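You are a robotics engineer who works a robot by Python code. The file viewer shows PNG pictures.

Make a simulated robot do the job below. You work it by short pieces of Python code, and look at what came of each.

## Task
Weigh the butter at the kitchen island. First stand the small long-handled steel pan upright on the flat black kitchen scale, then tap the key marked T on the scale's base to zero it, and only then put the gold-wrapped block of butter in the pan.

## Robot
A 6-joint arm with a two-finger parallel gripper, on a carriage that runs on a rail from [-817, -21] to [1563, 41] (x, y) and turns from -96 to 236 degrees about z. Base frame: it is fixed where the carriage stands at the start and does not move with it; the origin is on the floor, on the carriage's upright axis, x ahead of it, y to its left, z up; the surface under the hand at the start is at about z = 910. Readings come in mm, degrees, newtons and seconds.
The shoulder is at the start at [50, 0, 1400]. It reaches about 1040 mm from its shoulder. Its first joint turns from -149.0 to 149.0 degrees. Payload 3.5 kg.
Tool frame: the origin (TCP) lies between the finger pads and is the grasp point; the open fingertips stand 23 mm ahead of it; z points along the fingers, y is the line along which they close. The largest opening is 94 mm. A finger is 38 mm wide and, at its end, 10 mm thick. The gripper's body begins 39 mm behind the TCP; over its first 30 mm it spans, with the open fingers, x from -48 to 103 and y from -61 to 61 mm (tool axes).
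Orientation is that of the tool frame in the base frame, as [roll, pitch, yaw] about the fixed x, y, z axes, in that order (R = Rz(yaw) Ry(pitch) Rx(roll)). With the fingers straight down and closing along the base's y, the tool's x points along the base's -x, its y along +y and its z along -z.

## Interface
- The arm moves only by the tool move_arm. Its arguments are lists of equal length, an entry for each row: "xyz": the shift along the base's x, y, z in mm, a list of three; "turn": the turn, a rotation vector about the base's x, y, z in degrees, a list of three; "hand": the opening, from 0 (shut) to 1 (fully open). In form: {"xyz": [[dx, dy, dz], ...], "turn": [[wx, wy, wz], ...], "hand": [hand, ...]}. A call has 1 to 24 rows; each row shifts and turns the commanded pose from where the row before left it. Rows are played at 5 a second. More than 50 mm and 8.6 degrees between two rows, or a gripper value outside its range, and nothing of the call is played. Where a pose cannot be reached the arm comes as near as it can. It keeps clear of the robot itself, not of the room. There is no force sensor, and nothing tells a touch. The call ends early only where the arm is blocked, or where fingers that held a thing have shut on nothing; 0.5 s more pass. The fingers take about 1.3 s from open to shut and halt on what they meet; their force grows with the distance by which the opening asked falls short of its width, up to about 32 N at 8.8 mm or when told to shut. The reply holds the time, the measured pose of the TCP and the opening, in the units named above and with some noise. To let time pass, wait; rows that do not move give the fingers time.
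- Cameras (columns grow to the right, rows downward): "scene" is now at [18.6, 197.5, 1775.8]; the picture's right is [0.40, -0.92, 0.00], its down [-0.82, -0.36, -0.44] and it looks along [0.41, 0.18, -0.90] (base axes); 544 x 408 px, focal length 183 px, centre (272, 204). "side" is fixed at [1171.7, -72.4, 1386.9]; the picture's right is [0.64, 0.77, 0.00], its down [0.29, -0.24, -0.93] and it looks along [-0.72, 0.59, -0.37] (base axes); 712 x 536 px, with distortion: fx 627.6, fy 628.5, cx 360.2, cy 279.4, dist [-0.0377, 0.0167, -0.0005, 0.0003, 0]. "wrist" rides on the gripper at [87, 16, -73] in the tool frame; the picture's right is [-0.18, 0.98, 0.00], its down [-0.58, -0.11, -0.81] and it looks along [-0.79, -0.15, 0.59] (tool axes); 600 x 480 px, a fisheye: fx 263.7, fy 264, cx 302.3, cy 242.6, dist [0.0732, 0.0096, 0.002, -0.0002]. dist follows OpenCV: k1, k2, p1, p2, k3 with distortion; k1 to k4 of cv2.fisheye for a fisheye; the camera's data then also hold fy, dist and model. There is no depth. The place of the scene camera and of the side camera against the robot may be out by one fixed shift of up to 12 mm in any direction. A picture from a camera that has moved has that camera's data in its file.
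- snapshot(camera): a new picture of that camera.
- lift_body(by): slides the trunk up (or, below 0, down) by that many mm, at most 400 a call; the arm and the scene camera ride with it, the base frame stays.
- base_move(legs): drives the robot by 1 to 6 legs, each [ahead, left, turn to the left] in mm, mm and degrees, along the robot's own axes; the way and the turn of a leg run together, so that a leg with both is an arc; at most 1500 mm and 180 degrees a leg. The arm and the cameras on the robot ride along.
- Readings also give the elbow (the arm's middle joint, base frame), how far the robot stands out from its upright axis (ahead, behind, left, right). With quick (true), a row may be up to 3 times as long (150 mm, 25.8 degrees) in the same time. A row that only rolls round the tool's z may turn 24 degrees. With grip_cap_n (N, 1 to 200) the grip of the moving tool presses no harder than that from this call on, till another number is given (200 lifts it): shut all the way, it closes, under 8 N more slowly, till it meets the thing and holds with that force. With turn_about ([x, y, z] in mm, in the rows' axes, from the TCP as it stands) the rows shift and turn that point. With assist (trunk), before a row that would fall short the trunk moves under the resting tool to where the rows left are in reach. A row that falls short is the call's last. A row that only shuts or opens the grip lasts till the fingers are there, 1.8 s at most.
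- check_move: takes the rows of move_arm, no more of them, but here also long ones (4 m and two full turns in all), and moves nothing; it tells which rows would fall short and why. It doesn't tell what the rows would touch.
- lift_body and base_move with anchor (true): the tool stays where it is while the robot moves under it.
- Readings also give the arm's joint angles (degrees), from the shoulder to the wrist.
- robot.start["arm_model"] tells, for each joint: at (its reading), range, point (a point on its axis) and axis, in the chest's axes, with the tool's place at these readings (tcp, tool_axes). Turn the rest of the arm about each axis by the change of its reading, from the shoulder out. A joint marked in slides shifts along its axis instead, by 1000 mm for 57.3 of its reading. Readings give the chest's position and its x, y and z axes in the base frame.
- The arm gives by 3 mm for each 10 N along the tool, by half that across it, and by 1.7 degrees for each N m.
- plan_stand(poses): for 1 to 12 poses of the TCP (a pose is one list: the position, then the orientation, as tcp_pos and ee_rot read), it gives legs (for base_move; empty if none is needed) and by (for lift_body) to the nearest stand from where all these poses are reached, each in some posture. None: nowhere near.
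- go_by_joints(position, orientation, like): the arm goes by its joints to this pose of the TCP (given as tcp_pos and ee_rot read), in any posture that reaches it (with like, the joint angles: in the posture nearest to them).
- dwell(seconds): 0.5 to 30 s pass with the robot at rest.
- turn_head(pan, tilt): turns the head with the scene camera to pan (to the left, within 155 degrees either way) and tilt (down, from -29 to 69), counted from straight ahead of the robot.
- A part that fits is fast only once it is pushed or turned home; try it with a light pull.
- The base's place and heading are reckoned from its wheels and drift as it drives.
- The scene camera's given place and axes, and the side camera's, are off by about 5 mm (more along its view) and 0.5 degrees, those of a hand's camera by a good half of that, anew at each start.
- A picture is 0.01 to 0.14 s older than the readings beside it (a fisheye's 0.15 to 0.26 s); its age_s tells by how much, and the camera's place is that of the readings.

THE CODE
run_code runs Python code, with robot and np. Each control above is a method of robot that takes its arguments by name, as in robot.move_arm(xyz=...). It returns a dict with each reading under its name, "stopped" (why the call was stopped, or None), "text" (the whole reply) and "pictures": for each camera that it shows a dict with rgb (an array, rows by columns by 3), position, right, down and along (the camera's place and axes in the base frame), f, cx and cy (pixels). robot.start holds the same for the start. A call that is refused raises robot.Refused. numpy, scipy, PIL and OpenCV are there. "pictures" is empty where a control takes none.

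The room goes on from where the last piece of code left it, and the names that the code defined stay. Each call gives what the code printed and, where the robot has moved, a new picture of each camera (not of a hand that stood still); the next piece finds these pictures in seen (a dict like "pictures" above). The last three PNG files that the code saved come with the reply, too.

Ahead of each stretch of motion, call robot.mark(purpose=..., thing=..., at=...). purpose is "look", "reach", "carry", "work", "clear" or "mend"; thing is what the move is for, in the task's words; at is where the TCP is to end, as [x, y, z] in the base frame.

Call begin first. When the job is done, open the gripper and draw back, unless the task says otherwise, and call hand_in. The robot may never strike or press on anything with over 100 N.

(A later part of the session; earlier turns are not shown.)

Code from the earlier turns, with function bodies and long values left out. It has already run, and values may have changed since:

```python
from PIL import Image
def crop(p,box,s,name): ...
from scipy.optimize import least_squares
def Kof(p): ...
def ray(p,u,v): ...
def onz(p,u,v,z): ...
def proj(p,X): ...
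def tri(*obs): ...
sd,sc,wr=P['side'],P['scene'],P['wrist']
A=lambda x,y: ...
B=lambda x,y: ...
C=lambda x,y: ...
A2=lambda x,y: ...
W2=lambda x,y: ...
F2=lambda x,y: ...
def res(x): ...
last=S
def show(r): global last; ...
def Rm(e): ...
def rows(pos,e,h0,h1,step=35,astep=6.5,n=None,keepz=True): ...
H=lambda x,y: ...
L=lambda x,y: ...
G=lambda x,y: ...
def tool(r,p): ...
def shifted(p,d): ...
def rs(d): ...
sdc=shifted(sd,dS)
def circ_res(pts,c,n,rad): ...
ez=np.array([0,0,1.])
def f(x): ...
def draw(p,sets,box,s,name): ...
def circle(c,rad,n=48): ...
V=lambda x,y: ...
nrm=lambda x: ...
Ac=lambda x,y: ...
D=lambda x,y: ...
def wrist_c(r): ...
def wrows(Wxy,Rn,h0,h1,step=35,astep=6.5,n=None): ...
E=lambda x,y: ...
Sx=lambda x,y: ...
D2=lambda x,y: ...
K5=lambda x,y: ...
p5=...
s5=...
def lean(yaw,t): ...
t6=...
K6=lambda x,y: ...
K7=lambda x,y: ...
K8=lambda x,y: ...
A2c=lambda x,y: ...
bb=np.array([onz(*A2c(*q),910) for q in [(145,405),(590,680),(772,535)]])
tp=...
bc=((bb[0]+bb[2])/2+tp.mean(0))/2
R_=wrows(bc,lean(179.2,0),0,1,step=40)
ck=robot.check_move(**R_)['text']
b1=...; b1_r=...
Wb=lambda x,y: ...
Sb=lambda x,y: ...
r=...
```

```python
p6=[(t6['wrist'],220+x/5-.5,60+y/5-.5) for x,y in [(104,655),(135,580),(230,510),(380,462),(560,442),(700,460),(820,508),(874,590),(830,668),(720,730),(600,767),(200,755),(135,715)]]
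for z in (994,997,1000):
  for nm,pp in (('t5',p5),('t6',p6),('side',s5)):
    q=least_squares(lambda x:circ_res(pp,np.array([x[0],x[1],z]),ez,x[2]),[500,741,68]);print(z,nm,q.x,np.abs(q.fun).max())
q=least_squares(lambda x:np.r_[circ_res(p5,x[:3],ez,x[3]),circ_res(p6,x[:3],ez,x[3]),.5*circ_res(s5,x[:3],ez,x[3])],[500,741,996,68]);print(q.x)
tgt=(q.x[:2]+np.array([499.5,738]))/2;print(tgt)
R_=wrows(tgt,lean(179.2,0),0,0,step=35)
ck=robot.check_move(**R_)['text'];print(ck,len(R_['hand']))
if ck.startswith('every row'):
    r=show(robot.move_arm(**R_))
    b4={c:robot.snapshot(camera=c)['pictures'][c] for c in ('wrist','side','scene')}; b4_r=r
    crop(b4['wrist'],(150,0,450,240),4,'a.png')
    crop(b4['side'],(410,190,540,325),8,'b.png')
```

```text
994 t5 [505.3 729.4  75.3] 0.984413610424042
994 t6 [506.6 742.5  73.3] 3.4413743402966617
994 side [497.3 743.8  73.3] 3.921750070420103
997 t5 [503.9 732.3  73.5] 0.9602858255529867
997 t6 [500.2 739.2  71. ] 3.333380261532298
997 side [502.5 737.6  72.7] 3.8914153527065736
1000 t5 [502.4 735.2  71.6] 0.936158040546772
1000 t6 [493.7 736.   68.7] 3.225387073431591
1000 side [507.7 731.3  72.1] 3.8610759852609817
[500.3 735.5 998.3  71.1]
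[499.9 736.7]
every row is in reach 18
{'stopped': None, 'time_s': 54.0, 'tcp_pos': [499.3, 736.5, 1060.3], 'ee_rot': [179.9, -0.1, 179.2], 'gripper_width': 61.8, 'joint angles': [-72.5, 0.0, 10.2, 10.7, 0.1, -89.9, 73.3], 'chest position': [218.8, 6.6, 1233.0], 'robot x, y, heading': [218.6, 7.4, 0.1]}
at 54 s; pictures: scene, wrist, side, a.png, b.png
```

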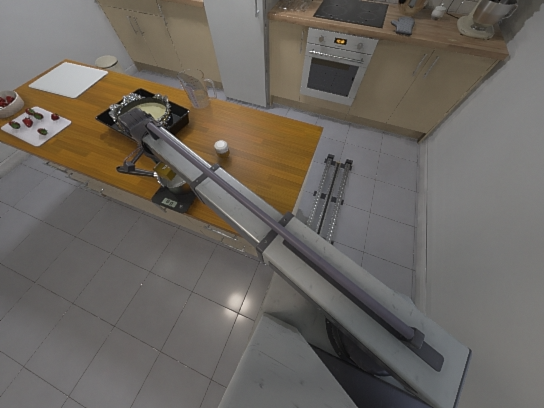

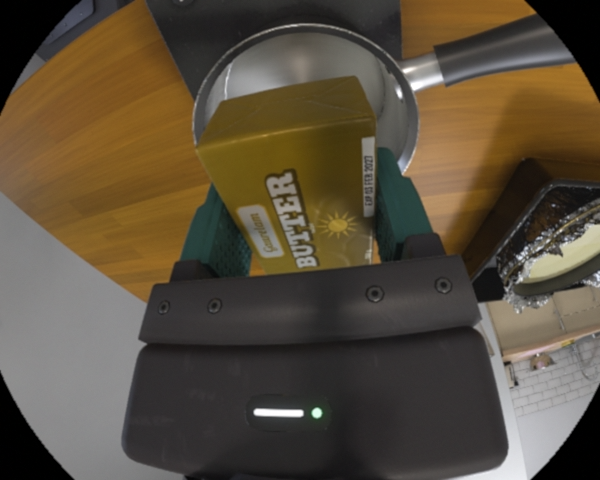

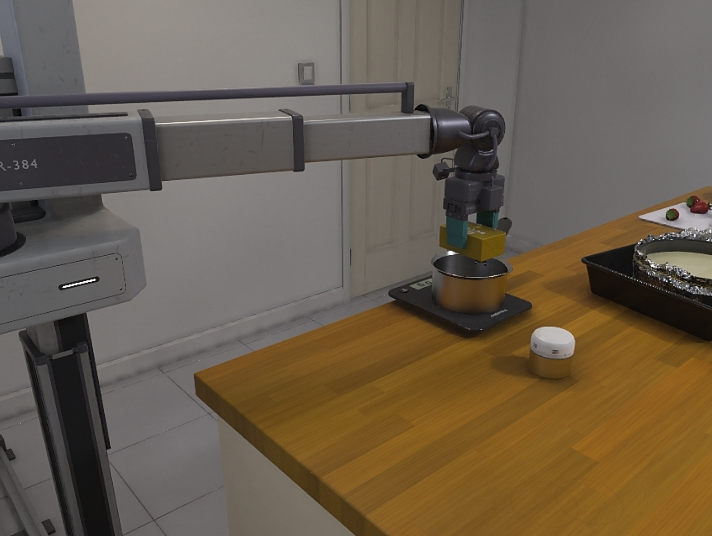

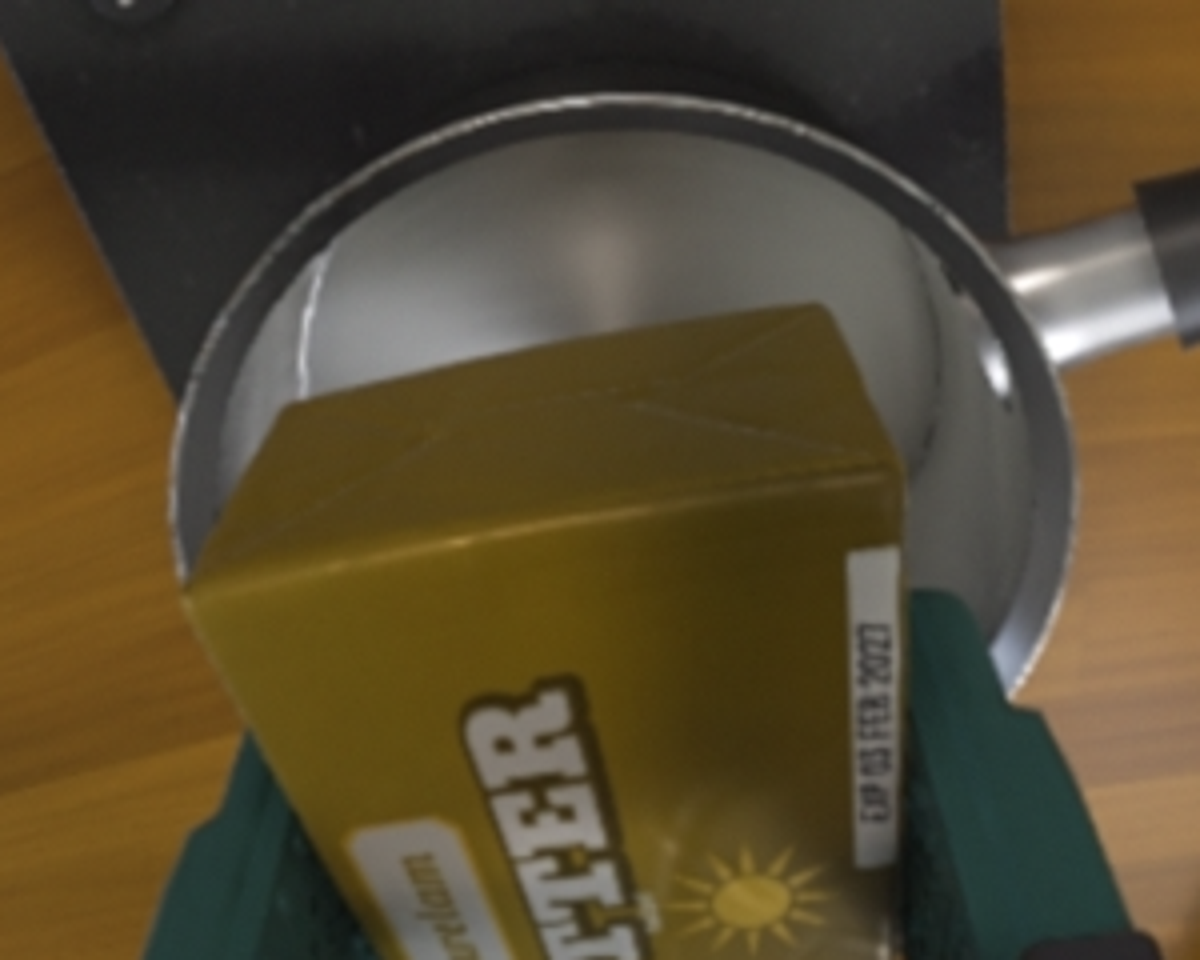

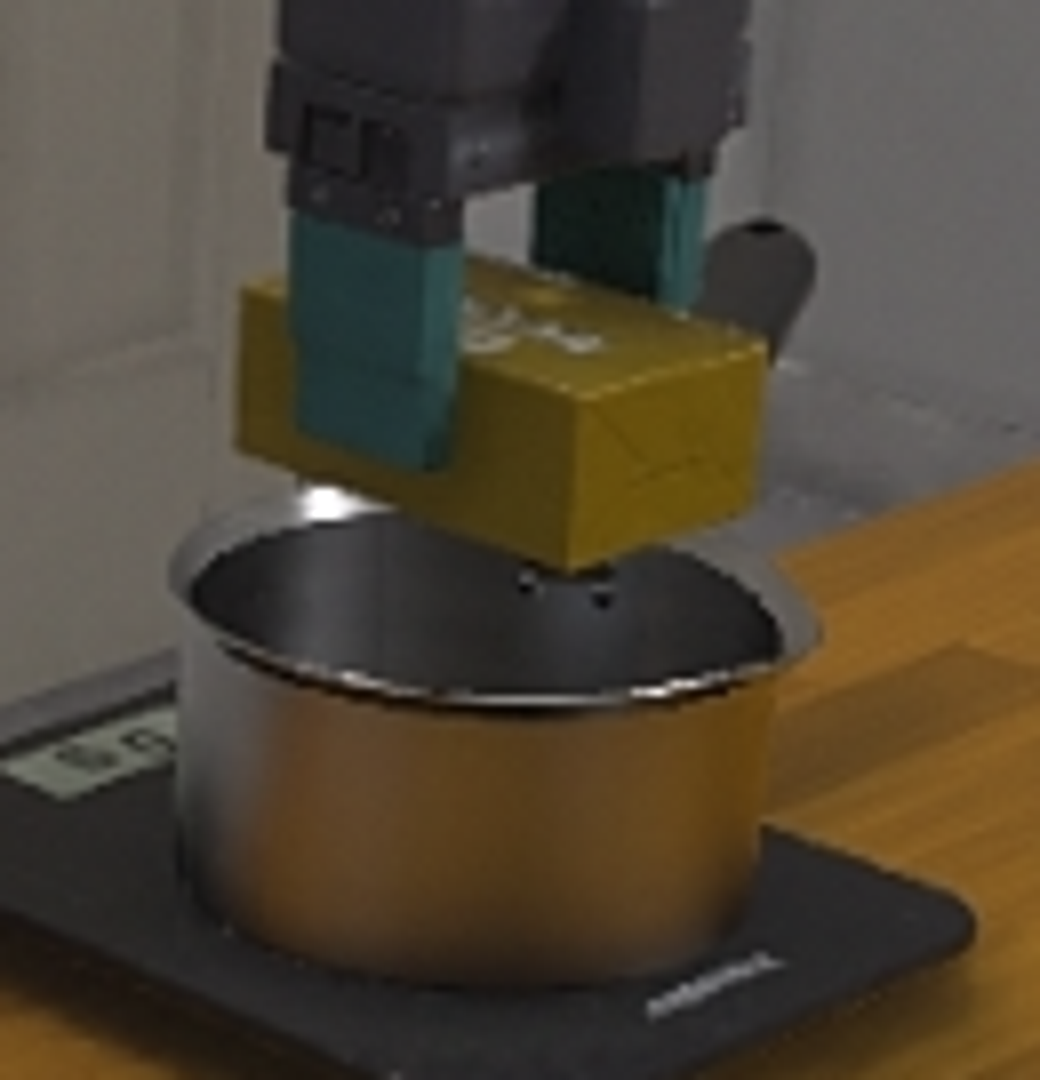

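```python
W4=lambda x,y:(b4['wrist'],150+x/4-.5,y/4-.5)
S4=lambda x,y:(sdc,410+x/8-.5,190+y/8-.5)
rim=[W4(*q) for q in [(167,510),(185,385),(260,255),(400,145),(600,92),(800,122),(950,210),(1045,340),(1080,480),(1060,615),(1020,690)]]
inn=[W4(*q) for q in [(218,480),(240,365),(335,238),(470,155),(620,130),(780,157),(905,228),(1027,430),(1030,540),(995,645)]]
for z in (995,997,999):
    q=least_squares(lambda x:circ_res(rim,np.array([x[0],x[1],z]),ez,x[2]),[500,741,68]);print(z,'rim',q.x,np.abs(q.fun).max())
    q=least_squares(lambda x:circ_res(inn,np.array([x[0],x[1],z-5]),ez,x[2]),[500,741,68]);print(z,'inn',q.x,np.abs(q.fun).max())
for z in (1021,1023,1025):
    a,b=onz(*W4(285,404),z),onz(*W4(822,301),z);print(a,b,np.linalg.norm(a-b),(a+b)/2)
for z in (1059,1061,1063):
    a,b=onz(*W4(180,597),z),onz(*W4(906,462),z);print(a,b,np.linalg.norm(a-b),(a+b)/2)
c=np.array([onz(*S4(*q),1022.5) for q in [(233,447),(570,574),(757,508)]]);print(c,(c[0]+c[2])/2)
print(tri(W4(285,404),S4(233,447)),tri(W4(180,597),S4(240,287)))
```

```text
995 rim [501.4 738.   70.2] 0.20776224974328272
995 inn [500.6 738.3  64.1] 0.41222060087643086
997 rim [500.1 738.2  69.2] 0.20478571173354965
997 inn [499.4 738.5  63.2] 0.40651907060891546
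999 rim [498.9 738.4  68.2] 0.20180917330083048
999 inn [498.2 738.7  62.3] 0.40081754046603635
[ 452.1  708.6 1021. ] [ 452.9  767.8 1021. ] 59.19730212892629 [ 452.5  738.2 1021. ]
[ 451.4  709.4 1023. ] [ 452.2  767.6 1023. ] 58.15509610552972 [ 451.8  738.5 1023. ]
[ 450.7  710.2 1025. ] [ 451.5  767.3 1025. ] 57.11289008213305 [ 451.1  738.7 1025. ]
[ 452.6  707.7 1059. ] [ 453.   768.4 1059. ] 60.733720036503854 [ 452.8  738.1 1059. ]
[ 451.6  708.9 1061. ] [ 452.  768. 1061.] 59.12700786622603 [ 451.8  738.5 1061. ]
[ 450.5  710.1 1063. ] [ 450.9  767.6 1063. ] 57.52029569594809 [ 450.7  738.9 1063. ]
[[ 450.4  709.2 1022.5]
 [ 551.2  704.2 1022.5]
 [ 550.   766.7 1022.5]] [ 500.2  738.  1022.5]
(array([ 451.2,  709. , 1022.7]), array([0.5, 0.5])) (array([ 451.8,  708. , 1059.9]), array([0.4, 0.4]))
at 54 s; pictures: none, as the robot has not moved
```

```python
robot.mark(purpose='carry',thing='gold-wrapped block of butter',at=[499.5,736.5,967])
r=show(robot.lift_body(by=-93))
b5={c:robot.snapshot(camera=c)['pictures'][c] for c in ('wrist','side','scene')}; b5_r=r
crop(b5['side'],(390,210,540,335),8,'a.png')
crop(b5['scene'],(125,150,200,210),12,'b.png')
```

```text
{'stopped': None, 'time_s': 55.5, 'tcp_pos': [498.9, 736.8, 969.5], 'ee_rot': [179.9, 0.1, 179.3], 'gripper_width': 61.8, 'joint angles': [-72.5, 0.0, 10.2, 10.8, 0.0, -90.0, 73.2], 'chest position': [219.0, 5.3, 1139.8], 'robot x, y, heading': [218.6, 7.4, 0.1]}
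at 56 s; pictures: scene, wrist, side, a.png, b.png
```

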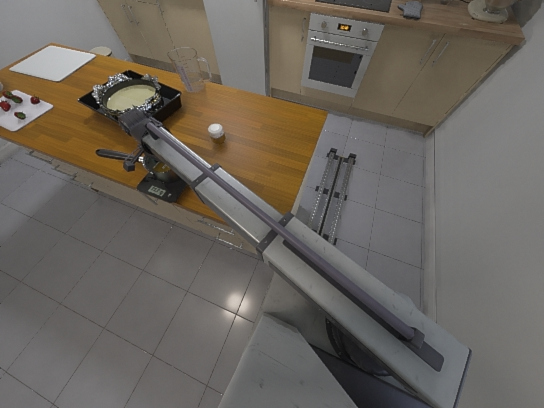

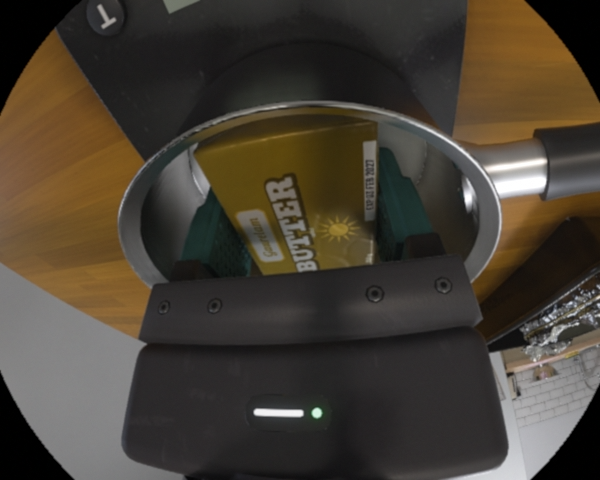

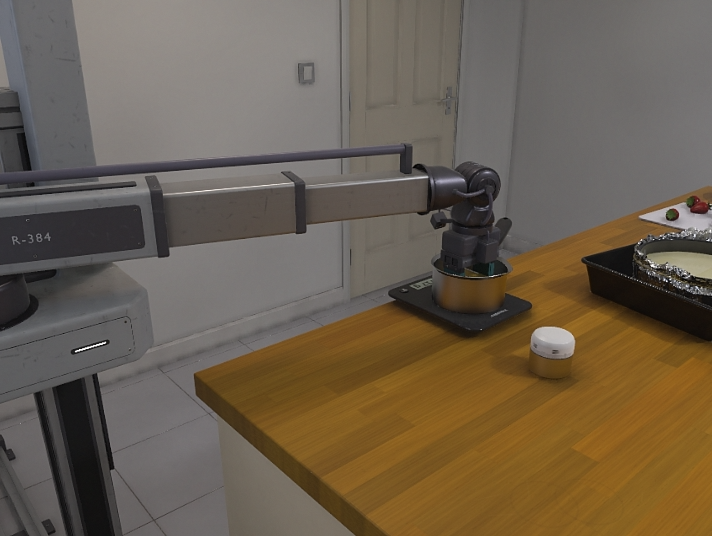

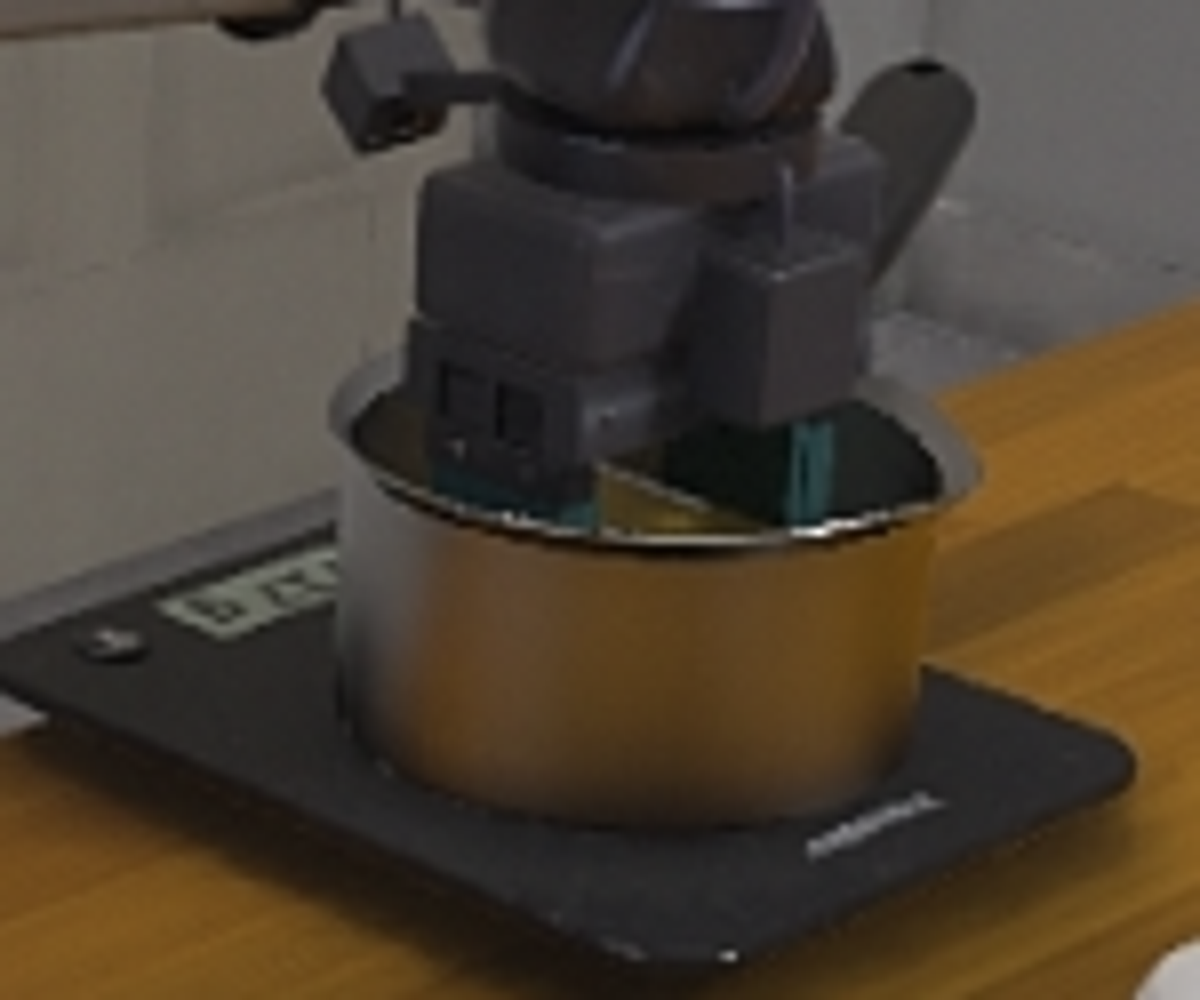

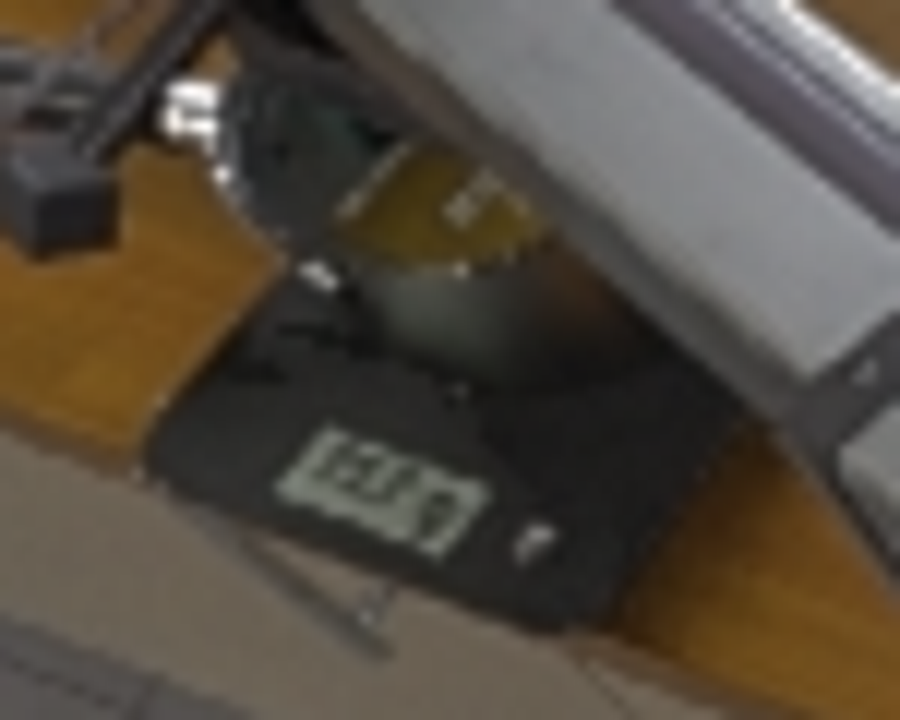

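```python
robot.mark(purpose='clear',thing='gold-wrapped block of butter',at=[499,737,1150])
r=show(robot.move_arm(xyz=[[0,0,0]],turn=[[0,0,0]],hand=[.77]))
if r['gripper_width']>67: r=show(robot.lift_body(by=180))
f={c:robot.snapshot(camera=c)['pictures'][c] for c in ('wrist','side','scene')}
def avg(c,n=8): return {'rgb':np.mean([robot.snapshot(camera=c)['pictures'][c]['rgb'].astype(float) for _ in range(n)],0).astype(np.uint8)}
fs=avg('side');fc=avg('scene')
crop(fs,(380,210,540,345),7,'a.png')
crop(fc,(135,160,225,235),12,'b.png')
crop(f['wrist'],(190,0,420,170),4,'c.png')
```

```text
{'stopped': None, 'time_s': 56.8, 'tcp_pos': [499.6, 737.2, 966.9], 'ee_rot': [179.9, 0.1, 179.3], 'gripper_width': 72.0, 'joint angles': [-72.5, 0.0, 10.2, 10.8, 0.0, -89.9, 73.2], 'chest position': [219.2, 7.2, 1139.2], 'robot x, y, heading': [218.6, 7.4, 0.1]}
{'stopped': None, 'time_s': 59.1, 'tcp_pos': [498.9, 736.1, 1147.2], 'ee_rot': [179.9, 0.1, 179.3], 'gripper_width': 72.0, 'joint angles': [-72.5, 0.0, 10.2, 10.8, 0.0, -89.9, 73.2], 'chest position': [218.1, 4.6, 1319.4], 'robot x, y, heading': [218.6, 7.4, 0.1]}
at 59 s; pictures: scene, wrist, side, a.png, b.png, c.png
```

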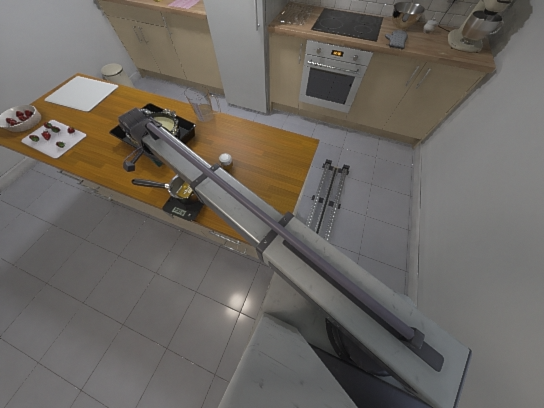

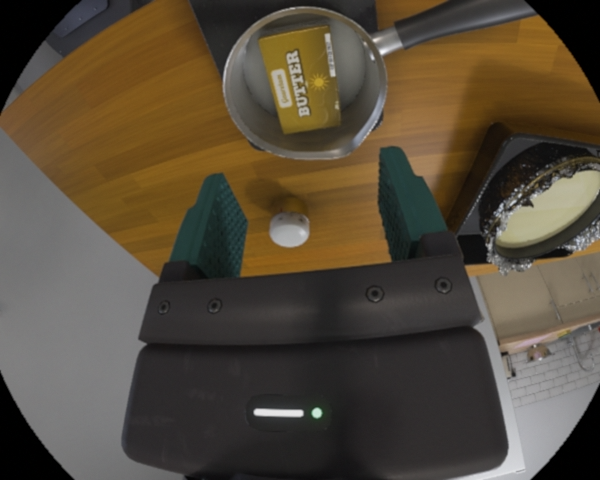

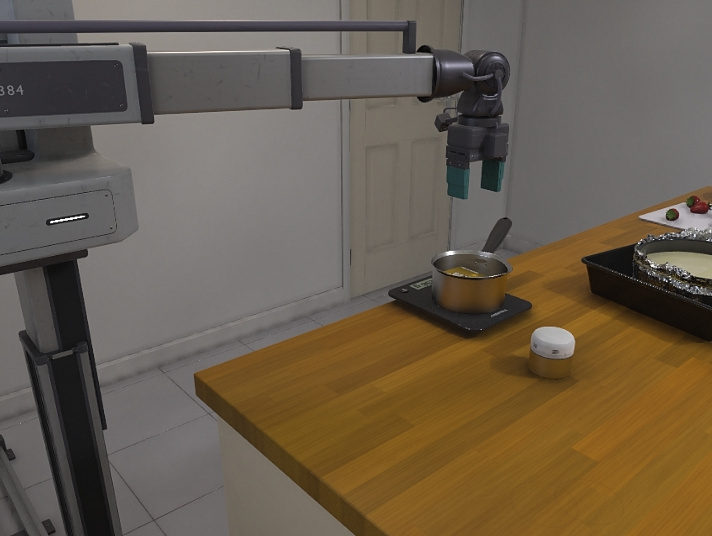

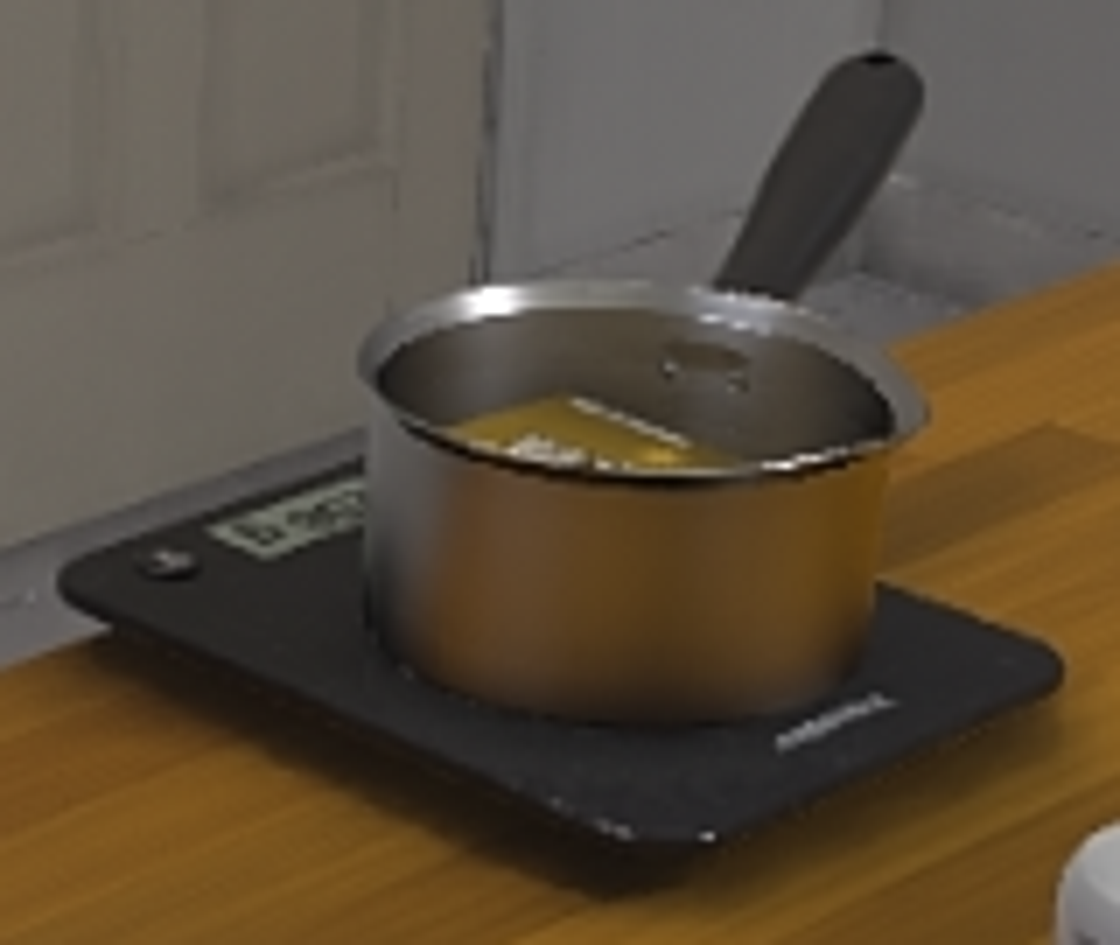

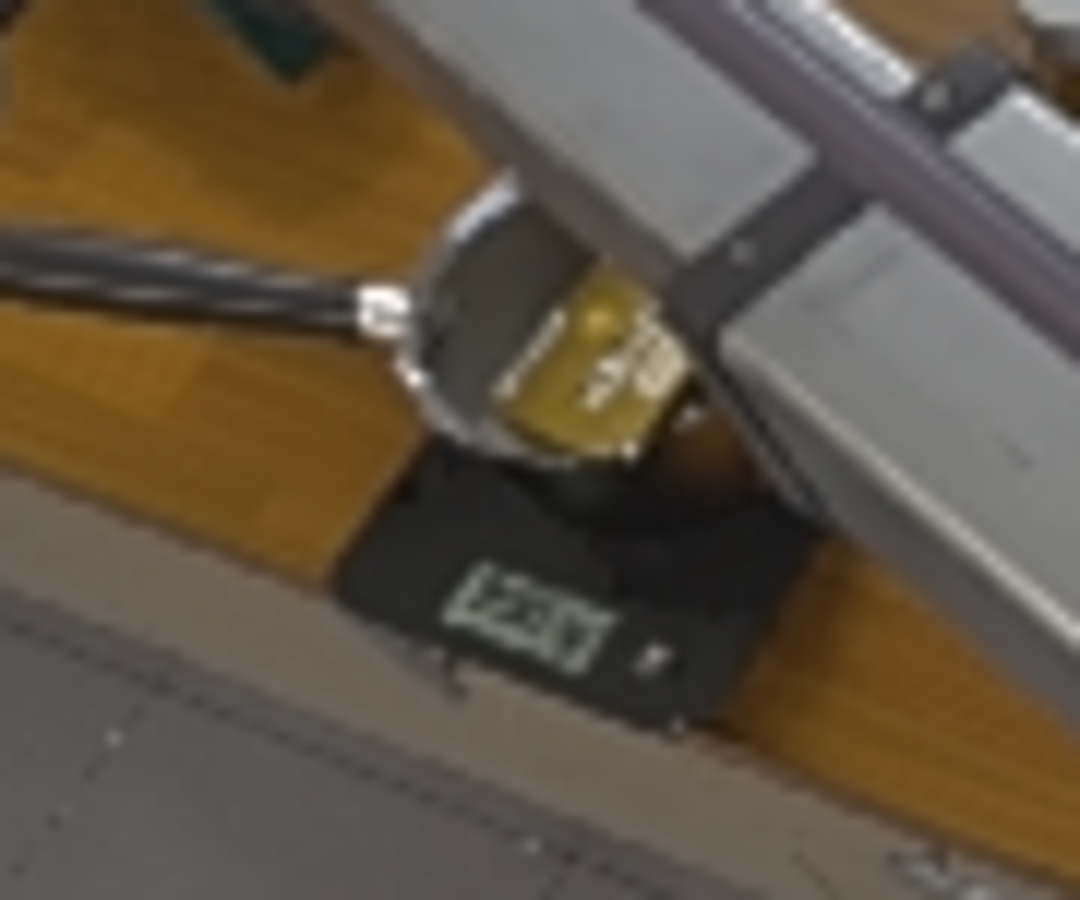

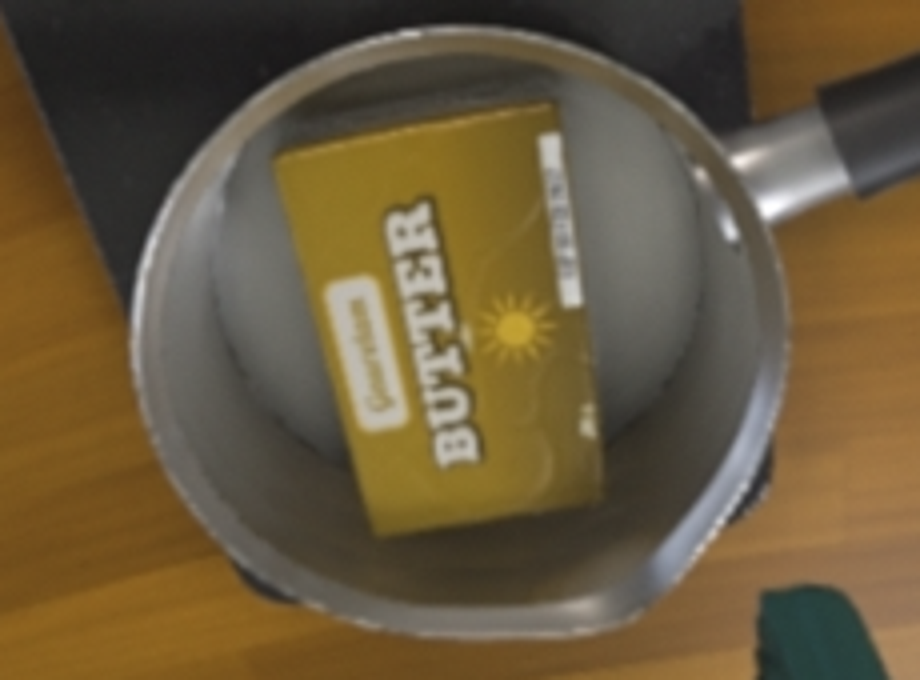

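```python
robot.mark(purpose='clear',thing='gold-wrapped block of butter',at=[385,660,1147])
r=show(robot.move_arm(**rows([385,660,0],None,.77,1)))
fw=avg('wrist',4)
Image.fromarray(fw['rgb']).crop((240,0,440,160)).resize((1000,800),Image.BICUBIC).rotate(180).save('a.png')
```

```text
{'stopped': None, 'time_s': 60.6, 'tcp_pos': [384.6, 660.0, 1148.5], 'ee_rot': [179.9, 0.2, 179.2], 'gripper_width': 92.0, 'joint angles': [-80.0, 0.0, 7.3, 7.8, -0.1, -89.9, 80.8], 'chest position': [218.2, 4.9, 1319.2], 'robot x, y, heading': [218.6, 7.4, 0.1]}
at 61 s; pictures: scene, wrist, side, a.png
```

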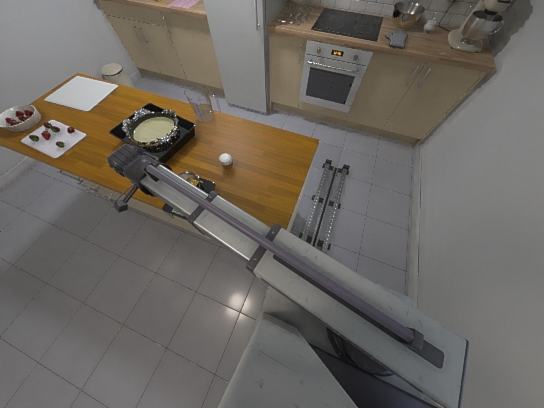

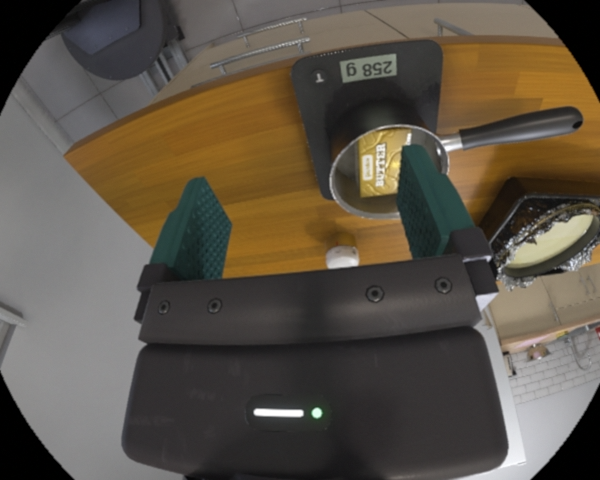

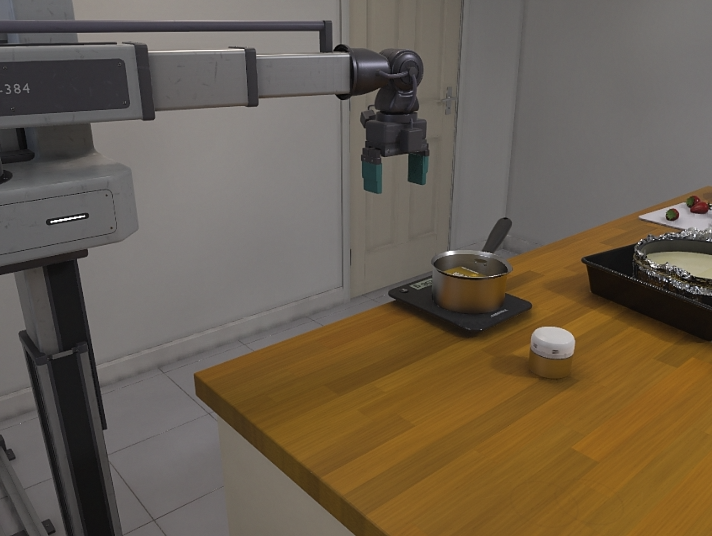

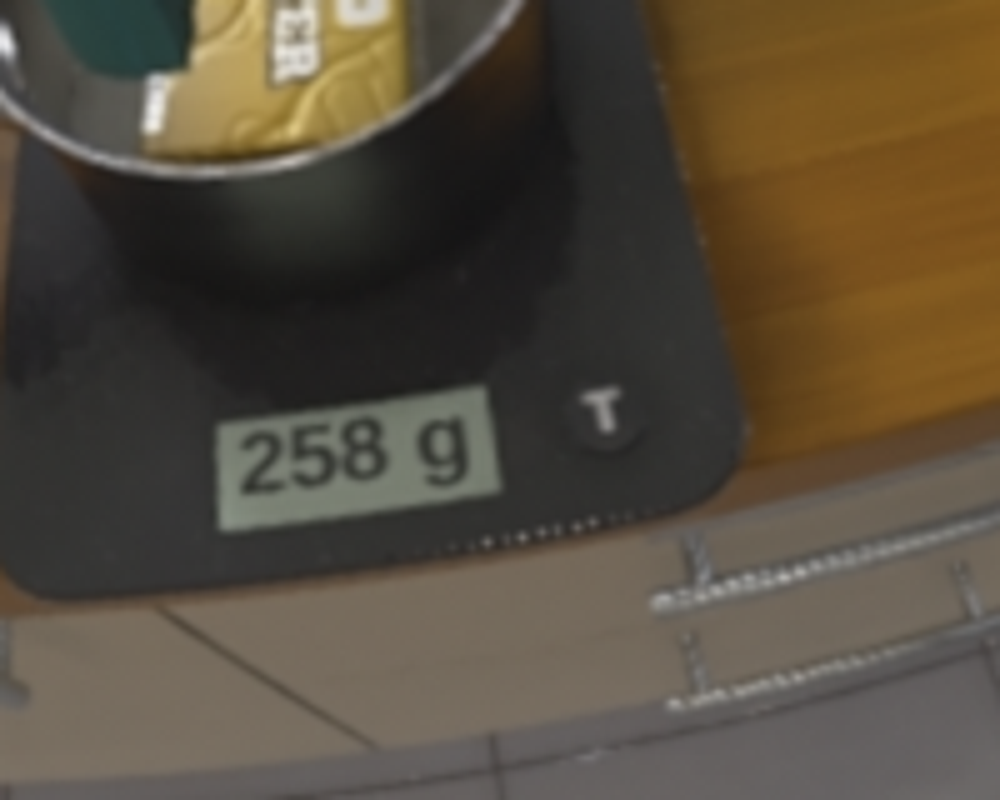

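Request:
hand_in()

```text
Handed in.
```

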